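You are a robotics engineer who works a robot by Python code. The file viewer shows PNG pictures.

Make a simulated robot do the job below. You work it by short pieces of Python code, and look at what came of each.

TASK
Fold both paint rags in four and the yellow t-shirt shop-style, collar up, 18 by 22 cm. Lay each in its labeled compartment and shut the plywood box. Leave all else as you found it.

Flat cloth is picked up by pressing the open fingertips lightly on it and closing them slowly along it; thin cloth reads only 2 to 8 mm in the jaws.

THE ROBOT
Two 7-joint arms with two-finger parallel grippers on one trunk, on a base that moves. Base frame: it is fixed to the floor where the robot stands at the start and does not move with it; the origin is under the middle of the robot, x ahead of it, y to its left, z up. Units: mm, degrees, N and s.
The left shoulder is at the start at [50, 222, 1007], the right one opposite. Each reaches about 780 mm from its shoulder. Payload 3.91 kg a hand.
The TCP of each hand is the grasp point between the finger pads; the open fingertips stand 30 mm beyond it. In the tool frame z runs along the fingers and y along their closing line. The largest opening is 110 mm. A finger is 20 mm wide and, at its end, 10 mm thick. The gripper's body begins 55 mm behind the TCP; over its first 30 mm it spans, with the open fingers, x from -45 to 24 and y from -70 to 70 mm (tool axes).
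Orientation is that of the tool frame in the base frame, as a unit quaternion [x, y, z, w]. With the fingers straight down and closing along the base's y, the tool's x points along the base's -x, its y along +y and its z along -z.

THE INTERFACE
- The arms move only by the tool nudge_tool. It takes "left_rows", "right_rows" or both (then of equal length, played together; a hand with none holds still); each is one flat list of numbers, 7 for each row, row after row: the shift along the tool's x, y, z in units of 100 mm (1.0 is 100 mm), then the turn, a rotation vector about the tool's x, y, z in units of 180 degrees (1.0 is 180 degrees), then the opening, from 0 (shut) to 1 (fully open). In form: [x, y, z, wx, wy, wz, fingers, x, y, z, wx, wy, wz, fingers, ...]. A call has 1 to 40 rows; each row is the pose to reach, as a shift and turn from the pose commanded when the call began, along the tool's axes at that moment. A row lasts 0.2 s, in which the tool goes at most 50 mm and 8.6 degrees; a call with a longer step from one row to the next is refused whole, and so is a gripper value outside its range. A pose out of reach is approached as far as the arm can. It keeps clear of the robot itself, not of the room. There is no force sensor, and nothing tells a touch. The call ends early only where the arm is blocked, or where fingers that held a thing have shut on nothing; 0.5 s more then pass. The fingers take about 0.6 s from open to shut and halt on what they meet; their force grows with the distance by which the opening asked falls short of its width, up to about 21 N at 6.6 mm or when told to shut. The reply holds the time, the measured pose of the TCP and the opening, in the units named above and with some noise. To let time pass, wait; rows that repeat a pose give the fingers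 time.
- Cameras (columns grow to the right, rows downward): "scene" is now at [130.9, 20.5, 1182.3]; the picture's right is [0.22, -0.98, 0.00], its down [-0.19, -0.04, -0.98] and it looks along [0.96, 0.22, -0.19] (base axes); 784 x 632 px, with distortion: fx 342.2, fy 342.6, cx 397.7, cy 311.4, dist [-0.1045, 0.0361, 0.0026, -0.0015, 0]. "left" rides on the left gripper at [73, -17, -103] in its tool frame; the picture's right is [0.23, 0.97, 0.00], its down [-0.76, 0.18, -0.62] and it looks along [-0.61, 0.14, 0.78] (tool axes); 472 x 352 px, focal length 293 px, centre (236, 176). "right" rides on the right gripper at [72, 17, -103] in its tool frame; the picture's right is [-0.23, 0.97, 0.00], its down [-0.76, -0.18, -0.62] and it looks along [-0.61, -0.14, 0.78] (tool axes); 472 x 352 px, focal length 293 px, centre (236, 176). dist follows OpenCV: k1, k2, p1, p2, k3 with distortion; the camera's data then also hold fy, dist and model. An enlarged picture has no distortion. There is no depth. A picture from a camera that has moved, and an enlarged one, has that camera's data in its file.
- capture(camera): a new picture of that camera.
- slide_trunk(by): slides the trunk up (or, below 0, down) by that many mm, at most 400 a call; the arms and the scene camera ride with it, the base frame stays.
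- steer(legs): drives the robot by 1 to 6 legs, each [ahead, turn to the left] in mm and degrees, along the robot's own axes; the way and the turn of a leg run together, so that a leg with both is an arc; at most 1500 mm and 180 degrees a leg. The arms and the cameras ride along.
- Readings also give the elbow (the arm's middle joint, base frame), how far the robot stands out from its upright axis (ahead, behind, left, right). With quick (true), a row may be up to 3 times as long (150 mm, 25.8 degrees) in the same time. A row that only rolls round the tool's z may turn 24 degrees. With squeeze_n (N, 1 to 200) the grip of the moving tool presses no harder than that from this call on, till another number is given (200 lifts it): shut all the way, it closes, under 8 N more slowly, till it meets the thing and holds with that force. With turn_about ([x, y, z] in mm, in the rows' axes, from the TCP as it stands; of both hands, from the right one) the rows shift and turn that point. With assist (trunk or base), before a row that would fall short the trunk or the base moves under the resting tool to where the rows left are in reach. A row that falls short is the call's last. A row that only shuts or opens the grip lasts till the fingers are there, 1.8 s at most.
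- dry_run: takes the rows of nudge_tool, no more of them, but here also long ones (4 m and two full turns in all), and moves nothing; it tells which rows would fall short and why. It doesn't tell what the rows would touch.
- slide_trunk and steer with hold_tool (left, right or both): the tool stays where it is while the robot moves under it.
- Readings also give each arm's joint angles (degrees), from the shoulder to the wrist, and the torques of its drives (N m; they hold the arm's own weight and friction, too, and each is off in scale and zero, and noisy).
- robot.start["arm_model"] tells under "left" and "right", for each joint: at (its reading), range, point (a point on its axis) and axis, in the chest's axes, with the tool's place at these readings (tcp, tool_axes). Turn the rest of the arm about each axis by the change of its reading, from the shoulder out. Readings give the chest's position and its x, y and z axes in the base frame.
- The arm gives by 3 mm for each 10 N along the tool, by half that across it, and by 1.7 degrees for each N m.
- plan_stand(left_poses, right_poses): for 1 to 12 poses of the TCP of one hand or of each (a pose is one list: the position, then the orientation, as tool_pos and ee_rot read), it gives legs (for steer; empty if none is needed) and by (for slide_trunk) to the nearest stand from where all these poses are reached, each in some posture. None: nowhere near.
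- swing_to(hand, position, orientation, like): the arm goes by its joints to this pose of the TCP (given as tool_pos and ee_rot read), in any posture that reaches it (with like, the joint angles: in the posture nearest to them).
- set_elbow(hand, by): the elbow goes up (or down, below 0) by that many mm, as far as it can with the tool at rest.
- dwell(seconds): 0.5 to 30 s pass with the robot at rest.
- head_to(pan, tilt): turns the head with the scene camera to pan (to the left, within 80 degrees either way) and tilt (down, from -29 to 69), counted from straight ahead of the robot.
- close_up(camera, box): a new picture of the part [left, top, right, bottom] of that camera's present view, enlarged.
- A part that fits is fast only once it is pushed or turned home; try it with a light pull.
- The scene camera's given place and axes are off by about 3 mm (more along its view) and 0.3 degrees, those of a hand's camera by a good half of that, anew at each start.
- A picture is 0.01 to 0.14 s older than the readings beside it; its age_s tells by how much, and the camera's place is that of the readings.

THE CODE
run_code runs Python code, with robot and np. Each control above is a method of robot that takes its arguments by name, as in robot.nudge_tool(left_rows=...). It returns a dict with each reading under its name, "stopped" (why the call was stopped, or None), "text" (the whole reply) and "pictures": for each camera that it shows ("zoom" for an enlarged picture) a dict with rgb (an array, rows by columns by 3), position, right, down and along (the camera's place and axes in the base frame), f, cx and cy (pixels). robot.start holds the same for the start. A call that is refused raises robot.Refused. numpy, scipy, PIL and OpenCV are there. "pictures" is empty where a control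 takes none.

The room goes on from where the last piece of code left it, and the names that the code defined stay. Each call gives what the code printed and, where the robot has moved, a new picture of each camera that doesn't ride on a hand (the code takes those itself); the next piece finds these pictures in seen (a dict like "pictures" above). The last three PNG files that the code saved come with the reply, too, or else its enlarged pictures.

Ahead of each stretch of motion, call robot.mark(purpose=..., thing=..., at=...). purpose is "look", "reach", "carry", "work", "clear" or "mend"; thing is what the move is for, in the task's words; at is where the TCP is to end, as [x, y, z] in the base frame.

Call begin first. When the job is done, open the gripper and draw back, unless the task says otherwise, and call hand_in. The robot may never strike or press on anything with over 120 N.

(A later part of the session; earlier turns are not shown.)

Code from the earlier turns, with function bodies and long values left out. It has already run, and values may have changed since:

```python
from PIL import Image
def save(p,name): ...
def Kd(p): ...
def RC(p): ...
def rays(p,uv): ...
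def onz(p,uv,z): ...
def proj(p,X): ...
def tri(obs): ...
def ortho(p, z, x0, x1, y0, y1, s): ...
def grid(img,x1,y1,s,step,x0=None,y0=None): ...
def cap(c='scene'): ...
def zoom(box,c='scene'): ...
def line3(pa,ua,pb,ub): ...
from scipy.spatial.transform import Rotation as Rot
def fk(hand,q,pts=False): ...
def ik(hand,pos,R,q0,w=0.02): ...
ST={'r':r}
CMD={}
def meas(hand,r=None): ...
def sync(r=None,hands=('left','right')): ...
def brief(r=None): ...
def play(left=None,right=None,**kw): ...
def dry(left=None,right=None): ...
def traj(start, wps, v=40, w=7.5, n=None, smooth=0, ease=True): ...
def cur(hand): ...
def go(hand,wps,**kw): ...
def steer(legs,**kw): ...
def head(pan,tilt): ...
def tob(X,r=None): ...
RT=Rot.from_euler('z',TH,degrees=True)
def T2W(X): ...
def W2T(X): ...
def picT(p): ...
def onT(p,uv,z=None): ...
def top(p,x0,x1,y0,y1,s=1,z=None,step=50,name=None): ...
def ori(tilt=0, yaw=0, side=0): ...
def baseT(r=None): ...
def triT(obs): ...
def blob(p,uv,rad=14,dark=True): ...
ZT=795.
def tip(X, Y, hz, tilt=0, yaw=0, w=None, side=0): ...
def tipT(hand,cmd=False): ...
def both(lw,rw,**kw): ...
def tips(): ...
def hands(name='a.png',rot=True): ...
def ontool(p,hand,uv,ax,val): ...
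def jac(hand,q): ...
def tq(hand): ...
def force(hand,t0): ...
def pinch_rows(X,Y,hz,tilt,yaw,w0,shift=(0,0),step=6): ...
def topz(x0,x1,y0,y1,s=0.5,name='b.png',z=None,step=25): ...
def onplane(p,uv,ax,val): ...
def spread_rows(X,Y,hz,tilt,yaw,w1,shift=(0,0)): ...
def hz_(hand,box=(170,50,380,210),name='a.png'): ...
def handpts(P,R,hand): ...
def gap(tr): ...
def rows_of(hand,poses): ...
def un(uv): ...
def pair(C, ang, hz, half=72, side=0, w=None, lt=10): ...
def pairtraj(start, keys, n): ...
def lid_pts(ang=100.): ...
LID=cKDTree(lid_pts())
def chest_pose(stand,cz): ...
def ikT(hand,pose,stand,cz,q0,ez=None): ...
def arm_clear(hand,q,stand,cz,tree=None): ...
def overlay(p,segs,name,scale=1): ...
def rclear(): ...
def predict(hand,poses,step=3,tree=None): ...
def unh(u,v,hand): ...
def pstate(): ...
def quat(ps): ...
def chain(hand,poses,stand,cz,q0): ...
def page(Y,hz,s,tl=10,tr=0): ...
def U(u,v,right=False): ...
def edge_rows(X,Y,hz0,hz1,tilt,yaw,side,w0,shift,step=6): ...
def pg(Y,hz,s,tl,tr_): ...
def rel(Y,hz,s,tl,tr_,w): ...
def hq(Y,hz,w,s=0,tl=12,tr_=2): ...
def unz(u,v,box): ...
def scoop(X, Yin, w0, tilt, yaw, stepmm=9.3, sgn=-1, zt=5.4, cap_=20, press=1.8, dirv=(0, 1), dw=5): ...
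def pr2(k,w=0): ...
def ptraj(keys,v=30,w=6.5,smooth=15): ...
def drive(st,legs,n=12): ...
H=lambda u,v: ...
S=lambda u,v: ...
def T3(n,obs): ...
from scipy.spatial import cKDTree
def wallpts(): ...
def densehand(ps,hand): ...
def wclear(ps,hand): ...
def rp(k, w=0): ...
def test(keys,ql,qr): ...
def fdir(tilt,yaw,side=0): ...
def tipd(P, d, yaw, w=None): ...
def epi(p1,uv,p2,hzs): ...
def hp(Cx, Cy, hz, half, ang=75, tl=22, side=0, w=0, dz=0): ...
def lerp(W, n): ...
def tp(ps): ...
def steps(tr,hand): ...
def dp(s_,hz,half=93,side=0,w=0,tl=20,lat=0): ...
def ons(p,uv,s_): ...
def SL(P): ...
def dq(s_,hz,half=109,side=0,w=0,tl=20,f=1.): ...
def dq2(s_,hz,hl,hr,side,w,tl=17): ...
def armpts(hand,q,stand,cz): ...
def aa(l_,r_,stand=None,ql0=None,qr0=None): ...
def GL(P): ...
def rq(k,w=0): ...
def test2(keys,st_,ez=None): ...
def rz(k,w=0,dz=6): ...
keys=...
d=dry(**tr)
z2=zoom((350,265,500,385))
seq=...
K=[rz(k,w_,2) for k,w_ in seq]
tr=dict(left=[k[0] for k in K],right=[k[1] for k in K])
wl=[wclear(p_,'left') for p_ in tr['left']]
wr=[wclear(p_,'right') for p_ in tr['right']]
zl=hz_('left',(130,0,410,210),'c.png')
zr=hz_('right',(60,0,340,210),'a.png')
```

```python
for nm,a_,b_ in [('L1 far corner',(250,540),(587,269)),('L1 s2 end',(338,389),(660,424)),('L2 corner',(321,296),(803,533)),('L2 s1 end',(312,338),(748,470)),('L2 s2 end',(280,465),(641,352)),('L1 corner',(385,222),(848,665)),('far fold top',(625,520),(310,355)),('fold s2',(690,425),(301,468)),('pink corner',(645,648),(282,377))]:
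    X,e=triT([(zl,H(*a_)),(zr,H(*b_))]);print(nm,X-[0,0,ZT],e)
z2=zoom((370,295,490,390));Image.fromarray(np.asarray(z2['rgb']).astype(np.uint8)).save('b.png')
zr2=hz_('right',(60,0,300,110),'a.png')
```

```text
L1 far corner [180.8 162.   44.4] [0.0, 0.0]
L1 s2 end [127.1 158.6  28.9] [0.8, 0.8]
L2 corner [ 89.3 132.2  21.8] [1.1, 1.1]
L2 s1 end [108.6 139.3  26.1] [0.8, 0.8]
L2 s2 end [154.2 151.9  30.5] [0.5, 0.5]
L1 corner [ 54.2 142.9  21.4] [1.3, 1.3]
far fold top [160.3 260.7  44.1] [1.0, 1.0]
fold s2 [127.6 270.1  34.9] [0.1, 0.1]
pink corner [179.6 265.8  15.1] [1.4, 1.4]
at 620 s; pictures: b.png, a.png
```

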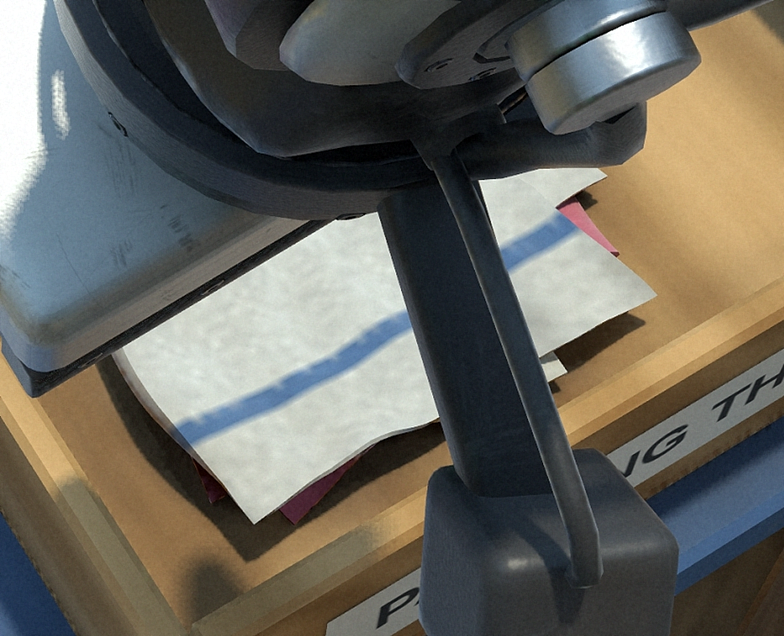

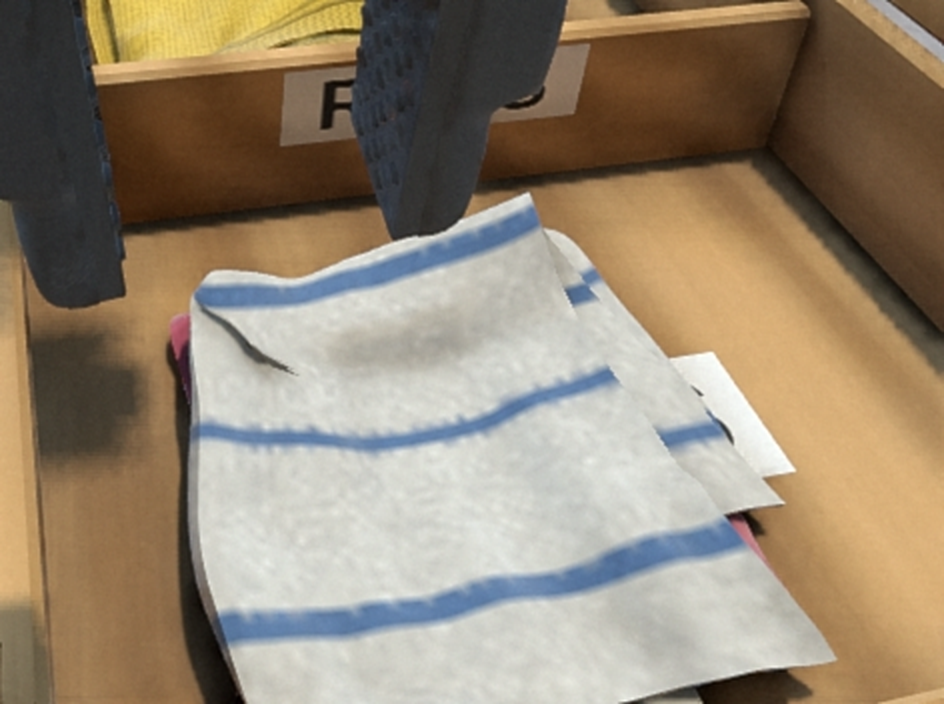

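```python
print('L4 corner',onplane(z2,[(566,372)],2,ZT+15).round())
rw=[tip(70,235,265,20,0,34,4),tip(85,135,372,25,0,36,20),tip(100,15,408,28,0,38,37),tip(112,-85,392,30,0,40,52)]
lw=[tip(180,340,215,6,-180,36,14),tip(185,450,235,4,-175,42,10),tip(185,560,235,2,-165,46,5),tip(180,640,225,0,-155,50,0)]
n=20;tr=dict(left=lerp([cur('left')]+lw,n),right=lerp([cur('right')]+rw,n));print(steps(tr['left'],'left'),steps(tr['right'],'right'),gap(tr).min());print(dry(**tr))
HP=np.array([168,-33,319.])
predict('right',tr['right']+[tip(*(HP+10*fdir(30,0,55)),30,0,40,55)],2)
```

```text
L4 corner [[ 49. 179.  15.]]
(np.float64(25.0), np.float64(2.5)) (np.float64(35.1), np.float64(3.7)) 61.0
right hand would fall short: row 18, 19, 20 (row 18: joint 6, 7 at its end (1 is at the shoulder); short by 11.0 mm and 1.0 degrees; another posture of the arm reaches the last pose; with assist the robot looks for a place from which the rows are in reach)
[ 54. 277. 997.] 0 [ 100.   18. -105.  128. -109.   76.  -99.] [ 94.  74. 101. 216.] [ -87.   26. 1252.]
[  56.  261. 1040.] 0 [ 103.   26.  -99.  130. -102.   75. -106.] [124. 104. 122. 203.] [-120.    2. 1268.]
[  59.  236. 1083.] 0 [ 106.   34.  -94.  129.  -93.   74. -115.] [159. 139. 141. 182.] [-159.  -19. 1277.]
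[  64.  200. 1132.] 0 [ 107.   44.  -87.  125.  -83.   74. -127.] [198. 178. 154. 150.] [-206.  -38. 1275.]
[  70.  150. 1179.] 0 [ 107.   51.  -82.  116.  -72.   75. -140.] [230. 210. 159. 109.] [-243.  -48. 1268.]
[  75.   98. 1203.] 0 [ 104.   56.  -79.  106.  -65.   77. -152.] [243. 225. 156.  78.] [-264.  -53. 1257.]
[  81.   43. 1219.] 0 [ 102.   57.  -76.   93.  -58.   81. -163.] [245. 227. 158.  51.] [-269.  -55. 1249.]
[  87.   -9. 1224.] 0 [  94.   55.  -67.   79.  -56.   88. -170.] [229. 209. 159.  28.] [-256.  -56. 1229.]
[  92.  -55. 1220.] 0 [  74.   37.  -20.   63.  -83.  112. -170.] [141. 121. 116.  48.] [-181.  -34. 1160.]
[  96.  -97. 1207.] 26 [  73.   36.  -14.   57.  -85.  113. -170.] [137. 117. 116.  62.] [-177.  -31. 1154.]
[ 158.  -47. 1124.] 28 [  61.   27.  -12.   61.  -90.  104. -170.] [113.  93.  46.  13.] [-154.   -2. 1098.]
[ 158.  -47. 1124.] 28 [  61.   27.  -12.   61.  -90.  104. -170.] [113.  93.  46.  13.] [-154.   -2. 1098.]
at 620 s; pictures: scene
```

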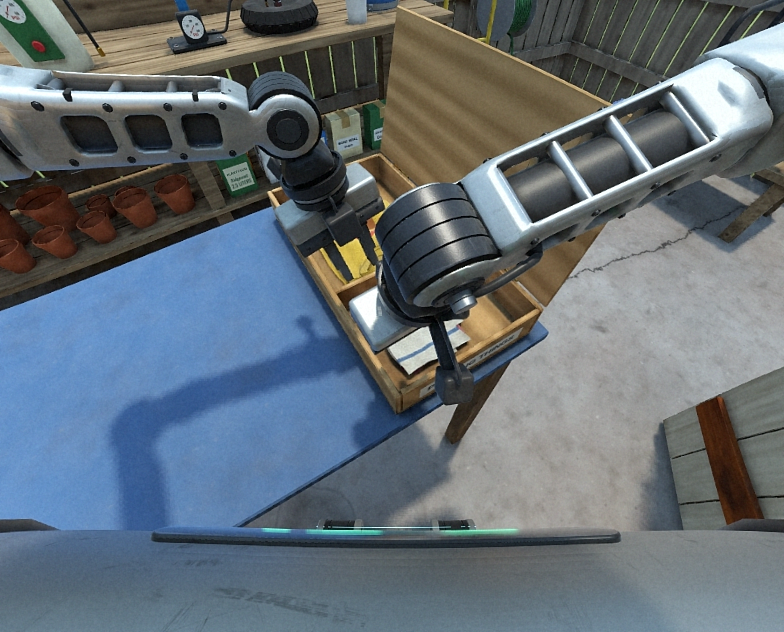

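```python
HY,HZ0=36.,872.-ZT
def hpose(th,t,rel,flip,w=0,back=0,Hn=(250.3,25.9),X=168,depth=9):
    a_=np.radians(th);P=np.array([X,HY+Hn[0]*np.cos(a_)-Hn[1]*np.sin(a_),HZ0+Hn[0]*np.sin(a_)+Hn[1]*np.cos(a_)])
    s_=th+rel;d=fdir(t,0,s_);P=P+(depth-back)*d
    return tip(*P,-t,180,w,-s_) if flip else tip(*P,t,0,w,s_)
cz=ST['r']['chest position'][2];b0=baseT()
for flip,t,rel in [(1,20,-45),(1,30,-45),(1,40,-45),(1,30,-55),(1,30,-35),(0,45,-50),(0,55,-50)]:
    q_=np.array([95,50,-75,80,-60,85,10 if flip else -160.]);print(flip,t,rel)
    for th in (100,75,50,25,0):
        ps=hpose(th,t,rel,flip,20);q_,e=ikT('right',ps,b0,cz,q_);print('  ',th,round(e),q_.round(),*arm_clear('right',q_,b0,cz,cKDTree(lid_pts(th))))
```

```text
1 20 -45
   100 0 [ 88.  27. -70.  23. -51. 105. -16.] [90. 70. 54.  6.] [-120.   -5. 1205.]
   75 0 [ 89.  40. -72.  80. -68.  82.  14.] [188. 176. 132.   6.] [-181.  -38. 1211.]
   50 0 [ 94.  30. -82. 102. -94.  81.  42.] [223. 227. 149.   5.] [-131.  -12. 1230.]
   25 0 [  94.    7.  -98.  103. -114.   91.   62.] [252. 235. 150.   4.] [ -45.   71. 1226.]
   0 0 [  83.  -18. -118.   84. -126.  101.   69.] [240. 220. 151.   3.] [   0.  186. 1166.]
1 30 -45
   100 0 [ 82.  41. -68.  48. -47.  87.  -8.] [147. 127.  82.   4.] [-184.  -38. 1182.]
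   75 0 [ 87.  47. -73.  90. -71.  69.  18.] [212. 207. 127.   4.] [-214.  -48. 1203.]
   50 0 [  92.   35.  -82.  111. -103.   74.   47.] [233. 241. 134.   4.] [-154.  -25. 1220.]
   25 0 [  91.   10.  -98.  112. -127.   90.   67.] [251. 232. 135.   3.] [ -57.   54. 1212.]
   0 0 [  81.  -14. -118.   93. -139.  101.   71.] [228. 208. 136.   3.] [  -6.  166. 1154.]
1 40 -45
   100 0 [ 77.  49. -66.  64. -45.  71.  -4.] [191. 171.  89.   2.] [-229.  -49. 1169.]
   75 0 [ 84.  53. -72. 100. -77.  57.  23.] [230. 233. 111.   3.] [-244.  -54. 1194.]
   50 0 [  87.   39.  -80.  119. -116.   69.   53.] [239. 247. 113.   4.] [-174.  -35. 1199.]
   25 0 [  85.   14.  -97.  118. -142.   90.   68.] [236. 216. 115.   4.] [ -71.   39. 1181.]
   0 0 [  76.   -8. -118.   99. -156.  102.   70.] [203. 183. 115.   5.] [ -20.  141. 1128.]
1 30 -55
   100 0 [ 85.  43. -71.  56. -53.  83.  -7.] [161. 141.  86.   4.] [-196.  -43. 1194.]
   75 0 [ 91.  46. -76.  94. -79.  70.  22.] [211. 206. 121.   4.] [-210.  -47. 1218.]
   50 0 [  96.   31.  -86.  112. -109.   79.   50.] [227. 234. 127.   4.] [-137.  -14. 1236.]
   25 0 [  94.    4. -102.  110. -128.   96.   67.] [245. 227. 128.   5.] [ -39.   80. 1222.]
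   0 0 [  80.  -20. -124.   87. -138.  106.   70.] [225. 205. 127.   5.] [  -0.  197. 1151.]
1 30 -35
   100 0 [ 79.  38. -64.  41. -41.  91.  -8.] [132. 112.  76.   4.] [-172.  -31. 1170.]
   75 0 [ 83.  47. -69.  86. -63.  69.  15.] [211. 206. 132.   5.] [-217.  -48. 1187.]
   50 0 [ 88.  38. -78. 109. -97.  69.  44.] [238. 246. 140.   4.] [-170.  -33. 1202.]
   25 0 [  88.   16.  -93.  113. -125.   83.   65.] [253. 233. 142.   4.] [ -77.   31. 1196.]
   0 0 [  80.   -7. -113.   98. -140.   96.   72.] [225. 205. 143.   4.] [ -18.  133. 1150.]
0 45 -50
   100 9 [  52.   33.  -12.   75.  -90.   88. -170.] [153. 133.  58.   5.] [-194.   -5. 1068.]
   75 0 [  50.   32.  -22.  105. -110.   86. -157.] [164. 144.  75.   3.] [-191.    2. 1058.]
   50 0 [  52.   23.  -44.  123. -140.   95. -147.] [147. 127.  79.   3.] [-151.   29. 1049.]
   25 0 [  66.   14.  -84.  120. -162.  100. -129.] [161. 141.  91.   3.] [ -91.   52. 1089.]
   0 0 [  75.   -9. -121.  100. -162.  104. -111.] [197. 177.  99.   3.] [ -21.  145. 1122.]
0 55 -50
   100 0 [  47.   42.  -19.   83.  -82.   69. -170.] [200. 180.  63.   2.] [-241.  -18. 1065.]
   75 0 [  46.   40.  -27.  113. -111.   69. -153.] [210. 191.  69.   3.] [-235.  -14. 1060.]
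   50 0 [  48.   29.  -46.  128. -147.   82. -143.] [177. 157.  69.   4.] [-184.   17. 1041.]
   25 0 [  87.   16. -109.  125. -162.   87. -105.] [243. 223.  74.   5.] [ -76.   34. 1186.]
   0 0 [  84.  -13. -134.  104. -162.   99.  -97.] [237. 217.  75.   5.] [  -6.  160. 1164.]
at 620 s; pictures: none, as the robot has not moved
```

```python
pre=hpose(100,30,-45,1,44,back=85);print(tp(pre).round())
Rn=RT.inv()*pre[1];dd=Rn.apply([0,0,1]);Q=RT.inv()*tipd((0,0,0),dd,0)[1];print('yaw eq',np.degrees((Q.inv()*Rn).as_rotvec()).round())
rw=[tipd((68,250,245),fdir(19,0,2),-35,34),tipd((80,185,335),fdir(22,0,12),-72,36),tipd((95,95,405),fdir(25,0,26),-108,38),tipd((108,-5,420),fdir(28,0,40),-142,42),pre]
n=27;tr=dict(left=lerp([cur('left')]+lw,20),right=lerp([cur('right')]+rw,n));tr['left']+=[tr['left'][-1]]*(n-20)
print(steps(tr['left'],'left'),steps(tr['right'],'right'),gap(tr));print(dry(**tr));predict('right',tr['right'],2)
```

```text
[130. -87. 357.]
yaw eq [  -0.    0. -164.]
(np.float64(25.0), np.float64(2.5)) (np.float64(25.4), np.float64(11.0)) [ 59.  55.  50.  47.  47.  71.  98. 123. 154. 190. 227. 267. 313. 357. 389. 418. 448. 478. 508. 531. 548. 565. 581. 597. 610. 625. 631.]
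every row is in reach
[ 54. 278. 994.] 0 [  99.   18. -105.  128. -110.   77.  -95.] [ 91.  71.  98. 217.] [ -85.   27. 1248.]
[  55.  269. 1025.] 0 [ 101.   23. -100.  129. -104.   77.  -87.] [107.  87. 110. 202.] [-106.   10. 1256.]
[  57.  254. 1057.] 0 [102.  29. -95. 129. -98.  77. -79.] [129. 109. 124. 185.] [-131.   -6. 1263.]
[  60.  236. 1091.] 0 [104.  35. -90. 127. -91.  76. -73.] [155. 135. 138. 168.] [-159.  -21. 1269.]
[  64.  208. 1127.] 0 [105.  41. -86. 124. -84.  76. -68.] [184. 164. 149. 148.] [-191.  -34. 1272.]
[  69.  177. 1159.] 0 [106.  46. -83. 120. -77.  76. -63.] [209. 189. 157. 128.] [-219.  -42. 1272.]
[  74.  142. 1191.] 0 [107.  50. -80. 112. -69.  78. -60.] [226. 206. 161. 113.] [-238.  -47. 1271.]
[  80.  103. 1217.] 0 [107.  53. -79. 103. -63.  80. -56.] [236. 217. 166. 106.] [-251.  -49. 1269.]
[  84.   64. 1228.] 0 [106.  54. -79.  94. -58.  81. -52.] [241. 222. 165.  88.] [-259.  -51. 1263.]
[  88.   22. 1233.] 0 [105.  55. -79.  84. -53.  84. -48.] [239. 220. 167.  61.] [-258.  -52. 1259.]
[  93.  -18. 1235.] 0 [103.  54. -80.  73. -48.  87. -44.] [233. 213. 171.  54.] [-252.  -52. 1255.]
[ 100.  -54. 1225.] 0 [102.  50. -82.  59. -43.  92. -34.] [213. 193. 166.  57.] [-231.  -49. 1252.]
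[ 108.  -87. 1195.] 0 [ 98.  45. -83.  43. -38.  96. -23.] [183. 163. 149.  52.] [-205.  -44. 1240.]
[ 115. -108. 1167.] 0 [ 94.  40. -84.  30. -35. 100. -17.] [153. 133. 129.  54.] [-178.  -36. 1227.]
[ 115. -108. 1167.] 0 [ 94.  40. -84.  30. -35. 100. -17.] [153. 133. 129.  54.] [-178.  -36. 1227.]
at 620 s; pictures: scene
```

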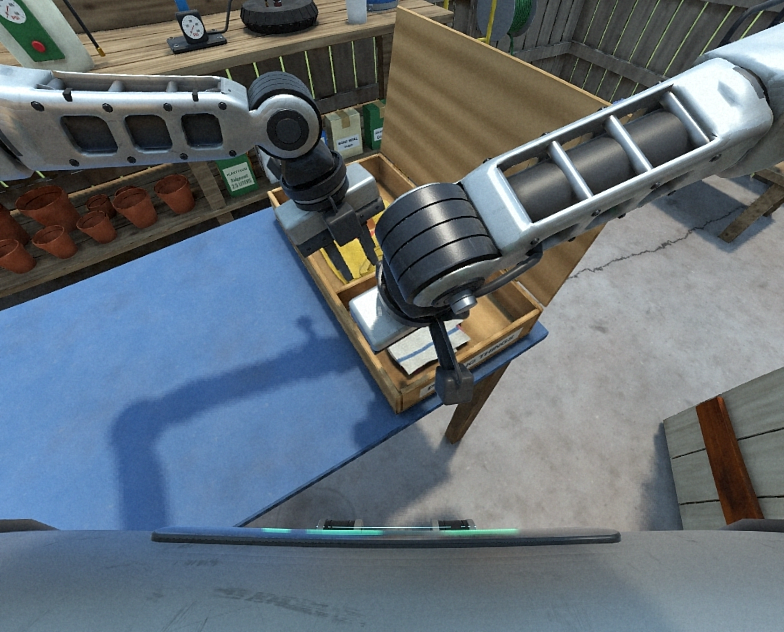

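```python
rw=[tipd((68,250,245),fdir(19,0,2),-39,34),tipd((80,185,335),fdir(22,0,12),-79,36),tipd((95,95,400),fdir(25,0,26),-119,38),tipd((108,-5,415),fdir(28,0,40),-158,42),pre]
n=28;tr=dict(left=lerp([cur('left')]+lw,19),right=lerp([cur('right')]+rw,n));tr['left']+=[tr['left'][-1]]*(n-19)
print(steps(tr['left'],'left'),steps(tr['right'],'right'),gap(tr).min());assert 'every row' in dry(**tr) and gap(tr).min()>35
print(min(LID.query(np.array([W2T(x) for x in handpts(p_[0],p_[1],'right')]))[0].min() for p_ in tr['right']))
robot.mark(purpose='reach',thing='plywood box lid handle',at=pre[0].round().tolist())
play(**tr);tips();print(rclear());brief()
b=cap('right');Image.fromarray(np.asarray(b['rgb'])[::-1,::-1].astype(np.uint8)).resize((944,704),Image.LANCZOS).save('a.png')
z2=zoom((270,140,560,420));Image.fromarray(np.asarray(z2['rgb']).astype(np.uint8)).save('b.png')
```

```text
(np.float64(26.4), np.float64(2.6)) (np.float64(23.5), np.float64(8.2)) 44.0
42.804038134688014
t 626.6 l [179.6 639.8 225. ] d [-0.4 -0.2  0. ] w 49.3 | r [129.3 -87.2 356.6] d [-0.7 -0.4 -0.2] w 44.5
(array([149., 129., 128.,  58.]), array([-174.,  -34., 1227.]))
t 626.6 stopped None base [1102.2, 568.0, -116.2] chest z 1206.8 out [670.0, 290.0, 580.0, 520.0]
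  left [1325.3  193.3 1050. ] err [-0.2  0.2  0. ] z [-0.0, 0.01, -1.0] y [-0.86, -0.51, -0.0] w 49.3 q [109.0, 104.0, -98.0, 139.0, 96.0, -100.0, -87.0] el [1568.0, 340.0, 1188.0]
  right [ 574.2  184.2 1166.5] err [-0.4  0.7 -0.2] z [0.75, -0.43, -0.5] y [-0.57, -0.05, -0.82] w 44.5 q [94.0, 39.0, -83.0, 27.0, -36.0, 101.0, -17.0] el [623.0, 478.0, 1227.0]
at 627 s; pictures: scene, a.png, b.png
```

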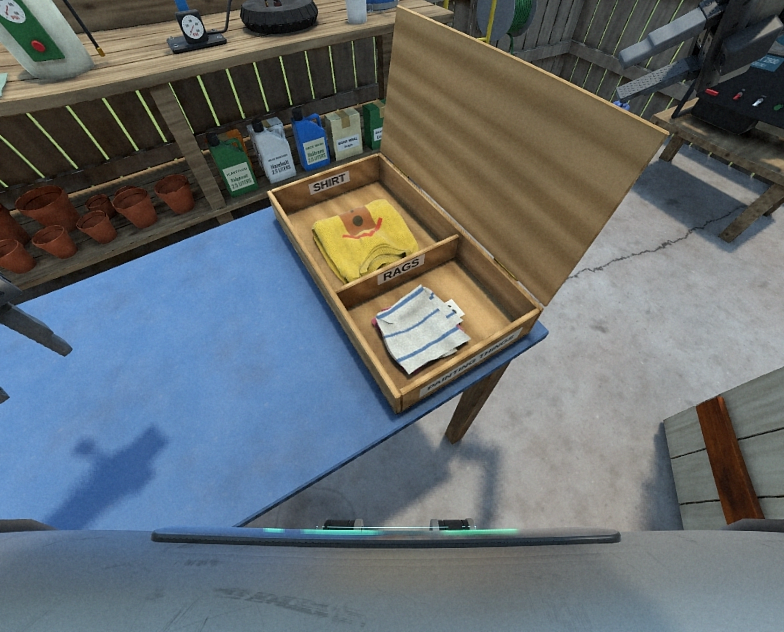

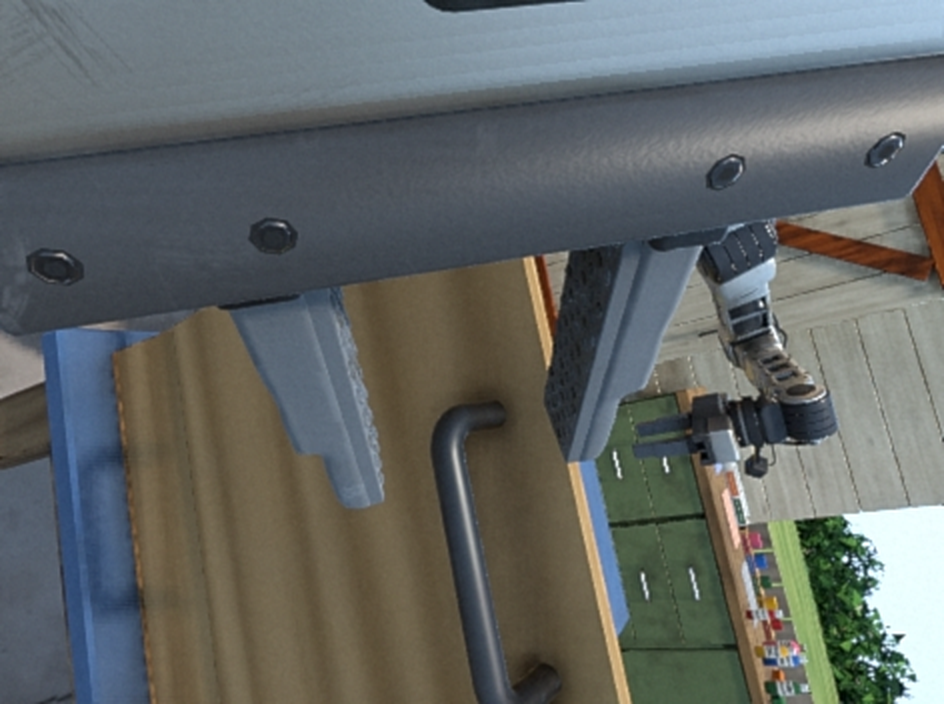

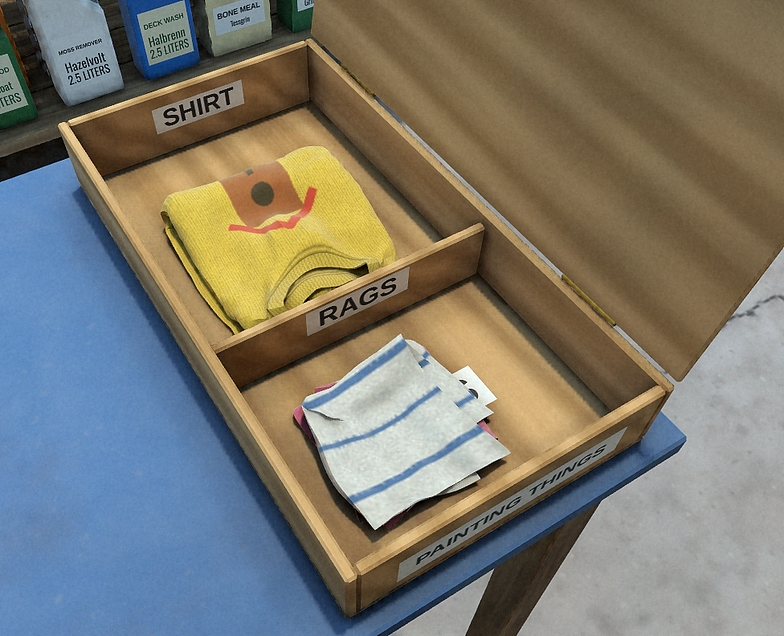

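```python
p=cap()
z3=zoom((540,60,690,180));Image.fromarray(np.asarray(z3['rgb']).astype(np.uint8)).save('a.png')
z4=zoom((470,230,570,330));Image.fromarray(np.asarray(z4['rgb']).astype(np.uint8)).save('b.png')
zr=hz_('right',(110,0,330,200),'c.png');print(picT(b)['position'],picT(p)['position'])
```

```text
[ 125.5 -221.6 1224.7] [-121.6  400.1 1314.6]
at 627 s; pictures: a.png, b.png, c.png
```

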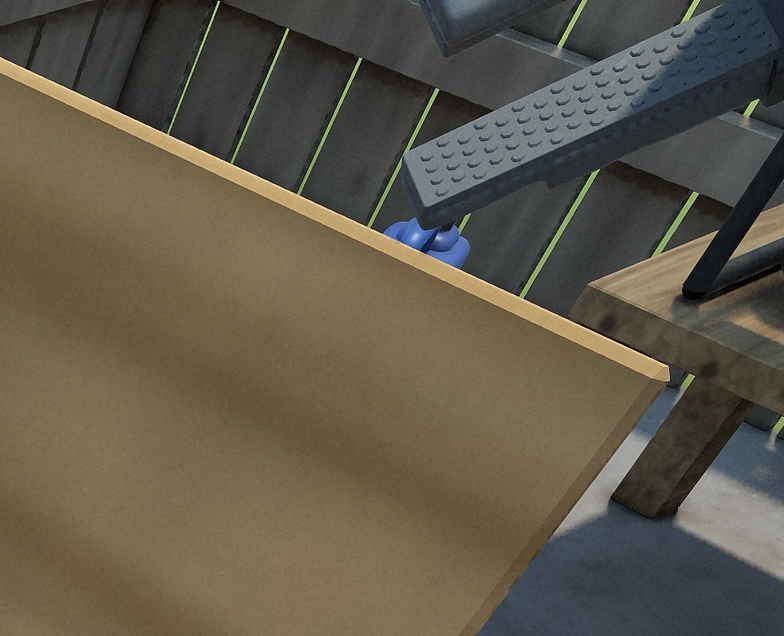

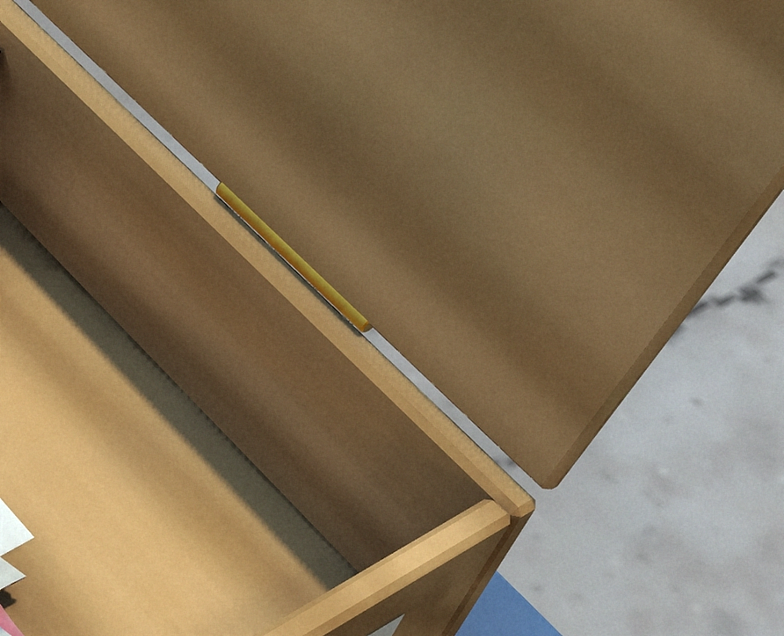

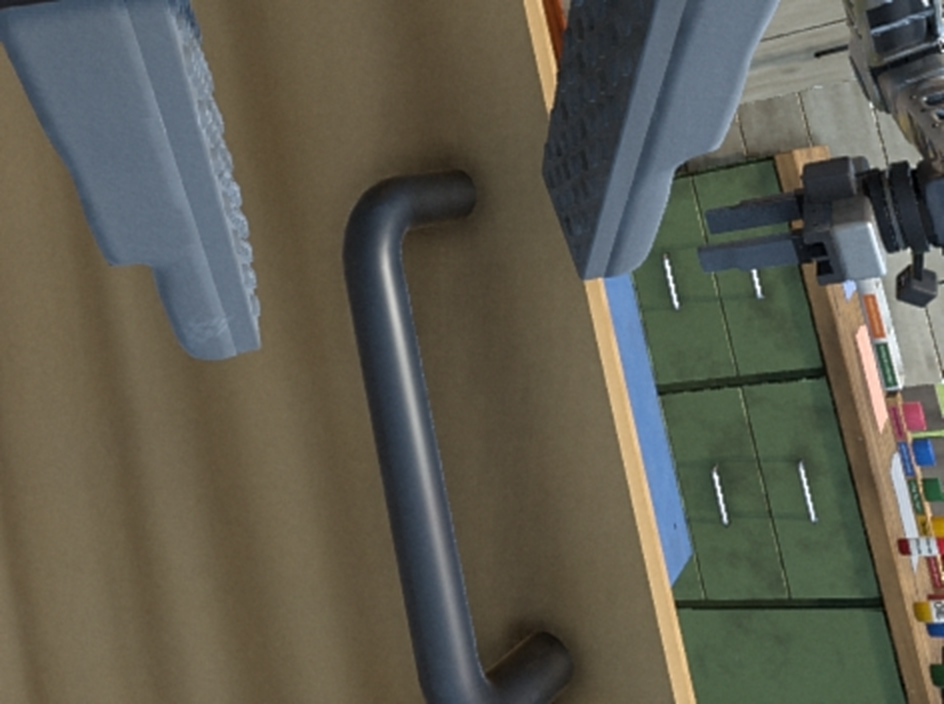

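```python
def yz(p_,uv):
    pT=picT(p_);v_=rays(pT,[uv])[0];return pT['position'][1:],v_[1:]/np.linalg.norm(v_[1:])
def x2(r1,r2):
    t_=np.linalg.solve(np.c_[r1[1],-r2[1]],r2[0]-r1[0]);return r1[0]+t_[0]*r1[1]
top_in=x2(yz(z3,(0,73)),yz(zr,H(637,430)));top_out=x2(yz(z3,(0,58)),yz(zr,H(621,440)));print('top inner/outer',top_in.round(1),top_out.round(1))
print('near corner',onplane(z3,[(652,378),(668,366)],2,top_in[1]).round(1))
for z_ in (868,871,874):print(z_,'hinge',onplane(z4,[(220,187),(367,326)],2,z_).round(1).tolist(),'wall corner',onplane(z4,[(535,502)],2,z_).round(1).tolist())
print('hinge by 2 cams',x2(yz(z4,(295,257)),yz(b,H(200,545))).round(1),x2(yz(z4,(295,257)),yz(b,H(185,545))).round(1))
hin=np.array([35.,872.]);ax=top_in-hin;th0=np.degrees(np.arctan2(ax[1],ax[0]));print('angle',th0,np.linalg.norm(ax))
ax/=np.linalg.norm(ax);nn=np.array([-ax[1],ax[0]])
base=x2(yz(zr,H(465,192)),(top_out,ax));base2=x2(yz(zr,H(548,657)),(top_out,ax));print('post base',base.round(1),base2.round(1))
bar=x2(yz(zr,H(405,450)),(base,nn));print('bar',bar.round(1),'r,n',(bar-hin)@ax,(bar-hin)@nn,'off face',(bar-base)@nn)
print('X of posts',onplane(zr,[H(465,192),H(548,657)],1,base[0]).round(1),'bar edges',onplane(zr,[H(372,450),H(437,450)],1,bar[0]).round(1))
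```

```text
top inner/outer [  -1.8 1149.6] [ -10.9 1148.8]
near corner [[ 15.2  -3.4 354.6]
 [ 16.4 -10.7 354.6]]
868 hinge [[141.8, 35.9, 73.0], [81.6, 35.5, 73.0]] wall corner [[15.5, 39.1, 73.0]]
871 hinge [[140.0, 38.3, 76.0], [80.2, 38.0, 76.0]] wall corner [[14.6, 41.5, 76.0]]
874 hinge [[138.2, 40.8, 79.0], [78.8, 40.4, 79.0]] wall corner [[13.7, 43.9, 79.0]]
hinge by 2 cams [ 38.1 871.2] [ 32.5 864.3]
angle 97.56105603232129 280.03805658793806
post base [  -7.6 1123.9] [  -7.1 1120.4]
bar [ -46.4 1118.7] r,n 255.31416744759213 48.26900121365121 off face 39.229151076237784
X of posts [[120.   -7.6 328.9]
 [221.4  -7.6 325.7]] bar edges [[165.9 -46.4 316.4]
 [167.  -46.4 330.6]]
at 627 s; pictures: none, as the robot has not moved
```

```python
print(onplane(zr,[H(457,714),H(455,706),H(458,722)],0,221.4).round(1))
hin=np.array([38.,871.5]);ax=top_in-hin;th0=np.degrees(np.arctan2(ax[1],ax[0]));ax/=np.linalg.norm(ax);nn=np.array([-ax[1],ax[0]]);print(th0)
for bar in (np.array([-46.4,1118.7]),np.array([-40,1114.8])): print((bar-hin)@ax,(bar-hin)@nn)
```

```text
[[221.4 -32.3 315.4]
 [221.4 -29.3 313.5]
 [221.4 -35.3 317.1]]
98.15415115400037
256.67185040592756 48.484649211860415
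251.90352334200236 42.702516645804955
at 627 s; pictures: none, as the robot has not moved
```

```python
HY,HZ0=38.,871.5-ZT;bar=np.array([-35,1112.]);Hn=((bar-hin)@ax,(bar-hin)@nn);print(Hn,th0)
rel=55-th0
Rr=traj(cur('right'),[hpose(th0,30,rel,1,32,back=35,Hn=Hn,X=170),hpose(th0,30,rel,1,28,back=7,Hn=Hn,X=170)],v=18,smooth=5);assert 'every row' in dry(right=Rr);predict('right',Rr,3)
robot.mark(purpose='reach',thing='plywood box lid handle',at=hpose(th0,30,rel,1,28,Hn=Hn,X=170)[0].round().tolist())
play(right=Rr);tips()
zr0=zr;zr=hz_('right',(110,10,370,210),'c.png');z3=zoom((540,50,690,170));Image.fromarray(np.asarray(z3['rgb']).astype(np.uint8)).save('a.png')
```

```text
(np.float64(248.422646928805), np.float64(38.150209604749186)) 98.15415115400037
[ 119. -103. 1162.] 0 [ 93.  40. -83.  32. -36.  98. -16.] [154. 134. 126.  47.] [-181.  -37. 1223.]
[ 145.  -71. 1137.] 0 [ 90.  41. -83.  42. -36.  89. -13.] [154. 134. 104.  11.] [-185.  -39. 1209.]
[ 156.  -55. 1126.] 0 [ 89.  41. -83.  46. -36.  85. -12.] [152. 132.  90.   4.] [-185.  -39. 1203.]
t 628.1 l [179.6 639.8 225. ] d [-0.4 -0.2  0. ] w 49.3 | r [170.5 -33.3 316.6] d [-0.5  0.2  0.6] w 28.6
at 628 s; pictures: scene, c.png, a.png
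```

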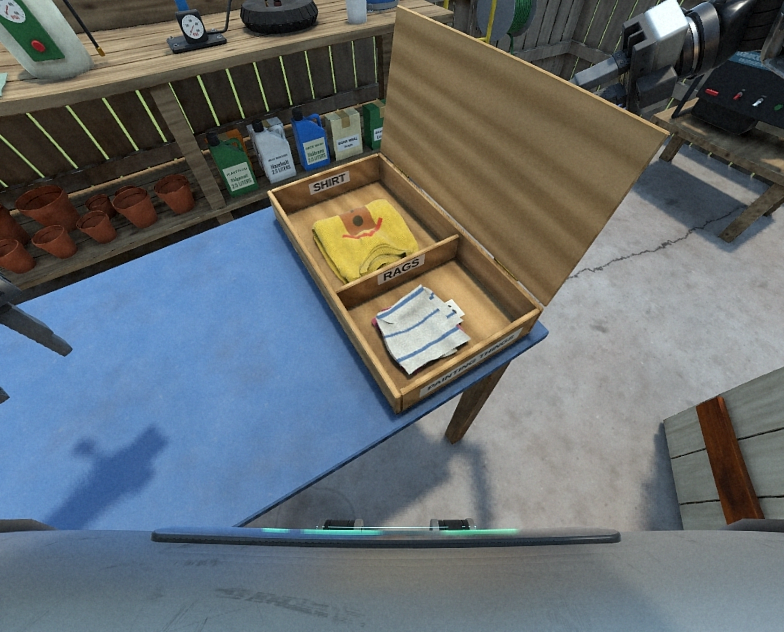

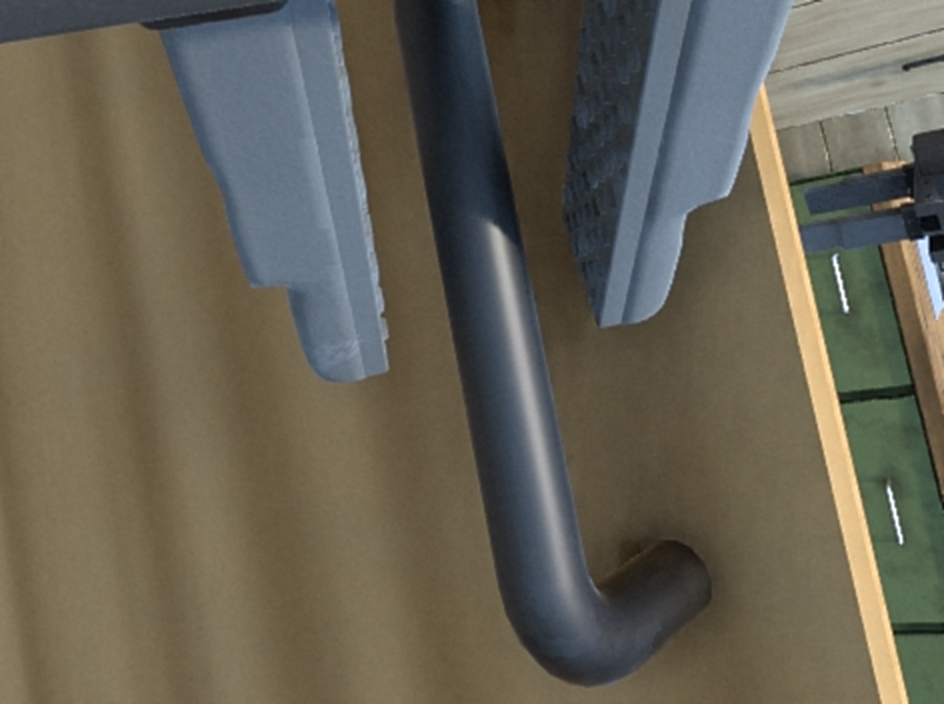

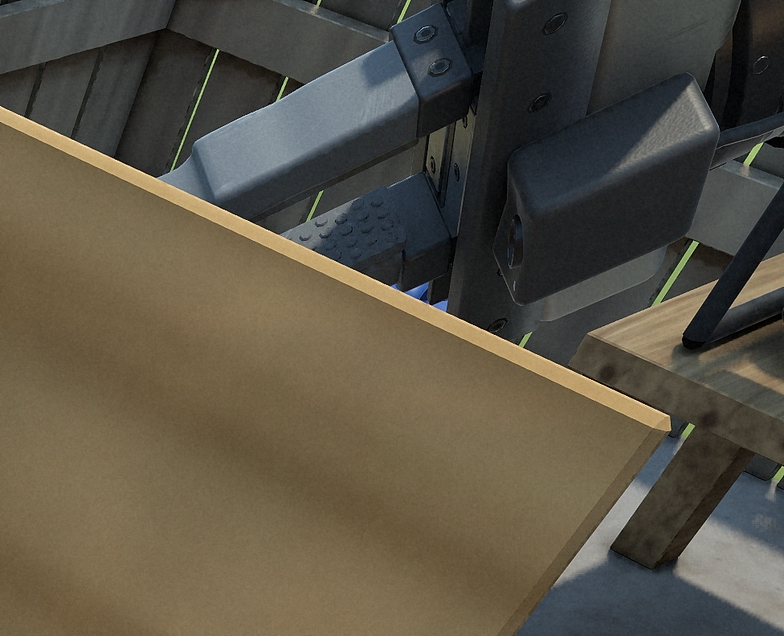

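```python
def ang2(p_,u1,u2):
    a1,a2=yz(p_,u1),yz(p_,u2);m_=a1[1]+a2[1];return np.arccos(a1[1]@a2[1]),a1[0],m_/np.linalg.norm(m_)
A1=ang2(zr0,H(374,450),H(437,450));A2=ang2(zr,H(462,380),H(549,380));dD=(A2[1]-A1[1])@A1[2];D2=dD*A1[0]/(A2[0]-A1[0])
barm=A2[1]+D2*A2[2];print('diam',D2*A2[0],'bar',barm.round(1))
print('far post base',triT([(zr0,H(548,657)),(zr,H(675,578))]))
print('bend',onplane(zr,[H(565,660)],0,221.4).round(1))
P,R=meas('right');print('bar in tool',R.inv().apply(T2W([170,barm[0],barm[1]])-P).round(1))
```

```text
diam 13.297934720828588 bar [ -23.1 1106. ]
far post base (array([ 220.7,   -9.1, 1121.4]), [0.1, 0.1])
bend [[221.4 -36.8 319.3]]
bar in tool [-6.2 -1.4 39.7]
at 628 s; pictures: none, as the robot has not moved
```

```python
hq_=lambda bk,w_: hpose(th0,30,rel,1,w_,back=bk,Hn=Hn,X=170)
Rr=[hq_(4,24),hq_(0,20),hq_(-2,17),hq_(-2,0),hq_(-2,0)]
play(right=Rr);tips()
zr=hz_('right',(110,10,370,210),'c.png')
```

```text
t 629.7 l [179.5 640.  224.9] d [-0.5 -0.  -0.1] w 49.3 | r [174.7 -27.3 312.9] d [-0.8 -0.1  1.4] w 11.9
at 630 s; pictures: scene, c.png
```

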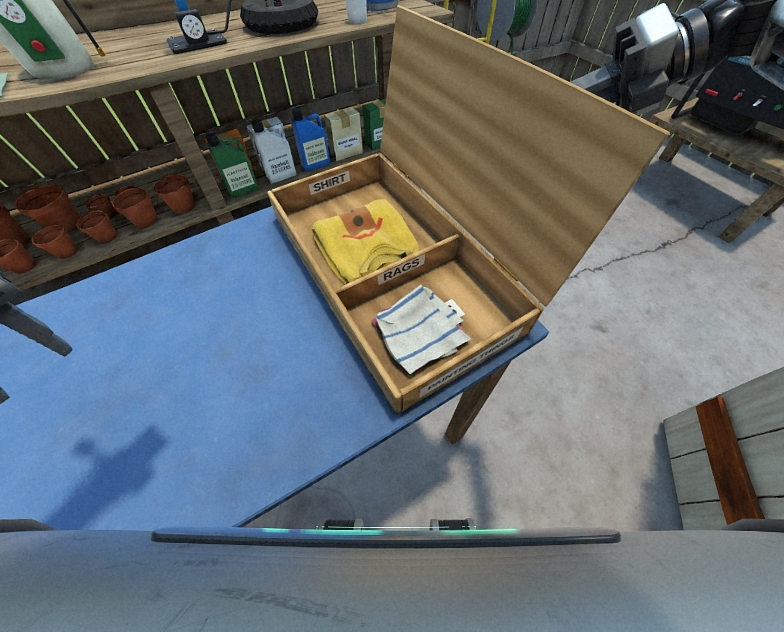

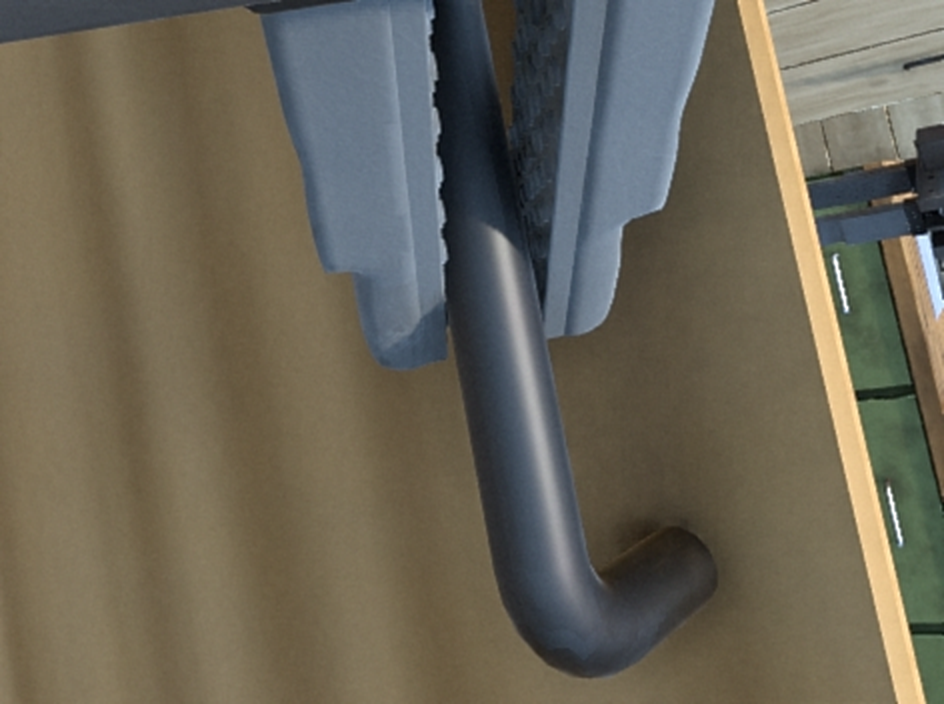

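```python
Pg,Rg=meas('right');Rg=CMD['right'][1];HO=T2W([0,38,871.5]);XA=RT.apply([1,0,0])
def lp(th,w=0,dz=0):
    Q=Rot.from_rotvec(XA*np.radians(th-th0));return (HO+Q.apply(Pg-HO)+[0,0,dz],Q*Rg,w/110.)
n=19;sp=np.ones(n);sp[:2]=(.35,.7);sp[-3:]=(.8,.55,.3);ths=th0-(th0-7)*np.cumsum(sp)/sp.sum()
Rr=[lp(t_) for t_ in ths];print(steps(Rr,'right'),tp(lp(0)).round(),dry(right=Rr+[lp(0)]),gap(dict(right=Rr,left=[cur('left')]*n)).min())
q_=np.array(ST['r']['right_joint angles'])
for t_ in list(ths[::3])+[0]:
    q_,e=ikT('right',lp(t_),baseT(),cz,q_);print(round(t_),round(e),q_.round(),*arm_clear('right',q_,baseT(),cz,cKDTree(lid_pts(t_))))
```

```text
(np.float64(25.3), np.float64(5.5)) [175. 281. 108.] every row is in reach 158.0
96 0 [ 88.  43. -82.  52. -38.  81. -10.] [162. 142.  98.   4.] [-192.  -42. 1204.]
82 0 [ 95.  48. -86.  79. -52.  67.   4.] [212. 200. 130.   5.] [-220.  -49. 1227.]
65 0 [102.  46. -92.  98. -72.  59.  25.] [233. 247. 141.   5.] [-210.  -44. 1254.]
49 0 [106.  35. -98. 110. -95.  62.  48.] [251. 279. 142.   6.] [-163.  -21. 1276.]
32 0 [ 106.   18. -104.  113. -112.   71.   67.] [276. 290. 144.   5.] [ -92.   30. 1283.]
16 0 [ 102.   -1. -113.  108. -121.   83.   77.] [295. 282. 145.   5.] [ -29.  107. 1262.]
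7 0 [  98.  -11. -120.  101. -124.   88.   79.] [292. 273. 146.   5.] [  -6.  153. 1237.]
0 0 [  93.  -19. -125.   94. -126.   91.   80.] [285. 265. 147.   6.] [   3.  187. 1212.]
at 630 s; pictures: scene
```

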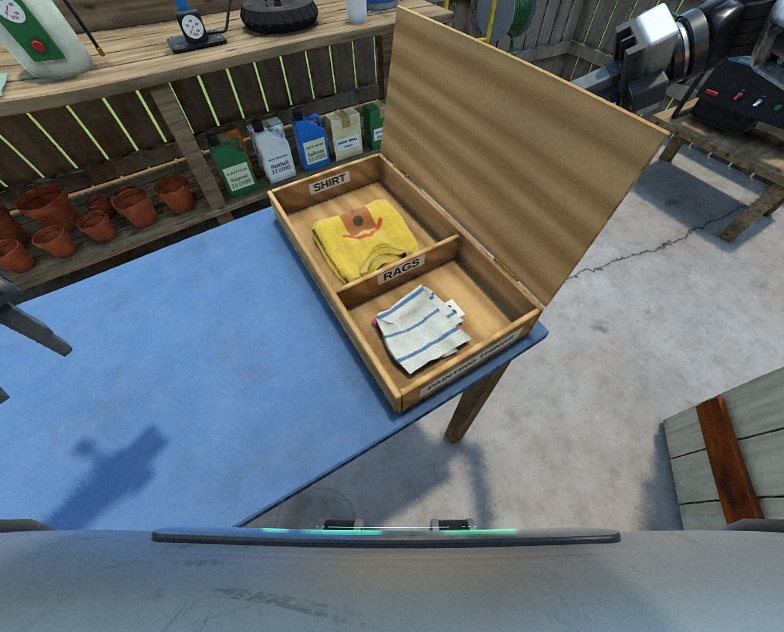

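```python
robot.mark(purpose='work',thing='plywood box lid',at=lp(0)[0].round().tolist())
play(right=Rr);tips()
zr=hz_('right',(60,0,400,240),'c.png');z2=zoom((260,140,560,420));Image.fromarray(np.asarray(z2['rgb']).astype(np.uint8)).save('b.png')
```

```text
t 633.9 l [179.9 639.4 224.9] d [-0.1 -0.6 -0.1] w 49.3 | r [175.3 273.7 137. ] d [ 0.6 -2.   0. ] w 11.9
at 634 s; pictures: scene, c.png, b.png
```

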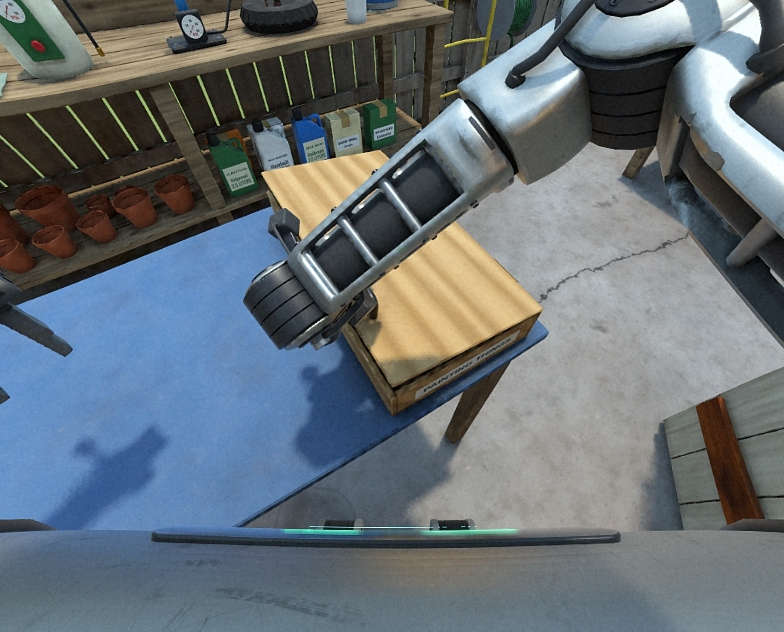

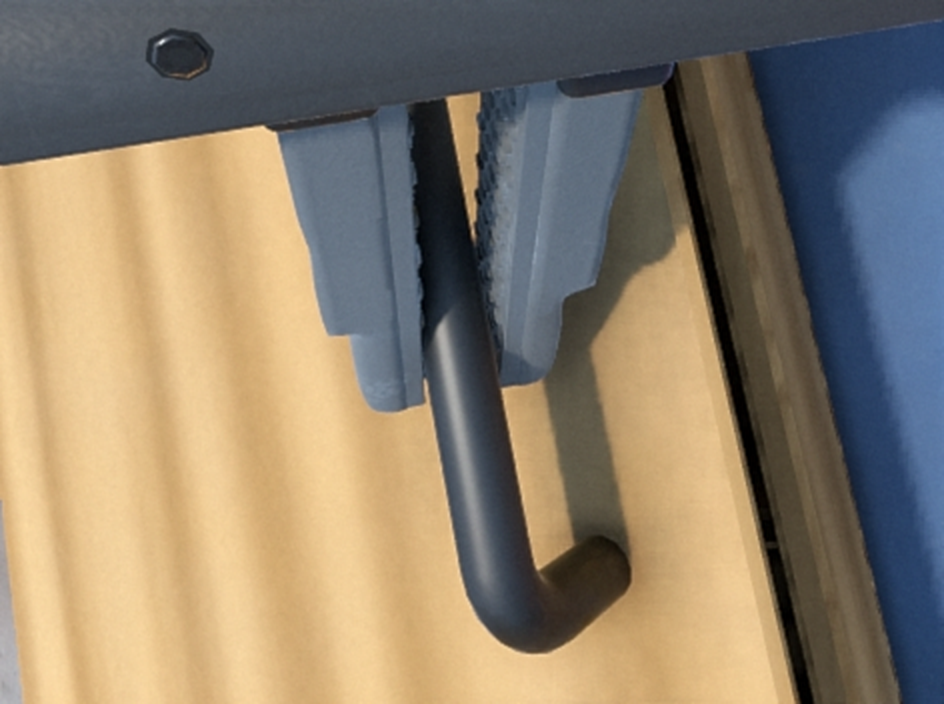

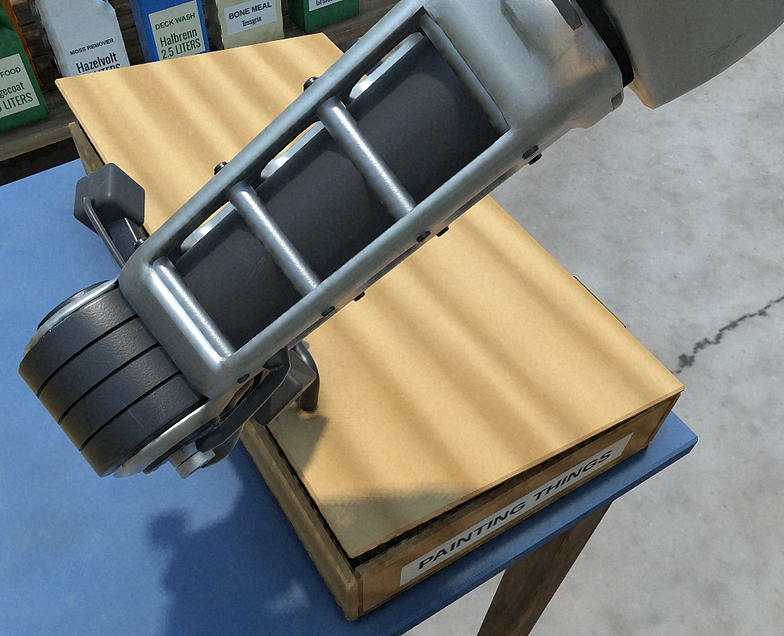

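```python
dY=RT.apply([0,-2.,0]);sh_=lambda ps:(ps[0]+dY,ps[1],ps[2])
Rr=[sh_(lp(t_)) for t_ in (5.6,3.8,2.2,1.0,0.2,-0.4)]
play(right=Rr);tips()
zr=hz_('right',(60,0,400,240),'c.png');z2=zoom((360,300,560,430));Image.fromarray(np.asarray(z2['rgb']).astype(np.uint8)).save('b.png')
```

```text
t 635.5 l [179.8 639.7 225. ] d [-0.2 -0.3  0. ] w 49.3 | r [175.2 278.9 106. ] d [ 0.6 -0.6  0.1] w 11.9
at 635 s; pictures: scene, c.png, b.png
```

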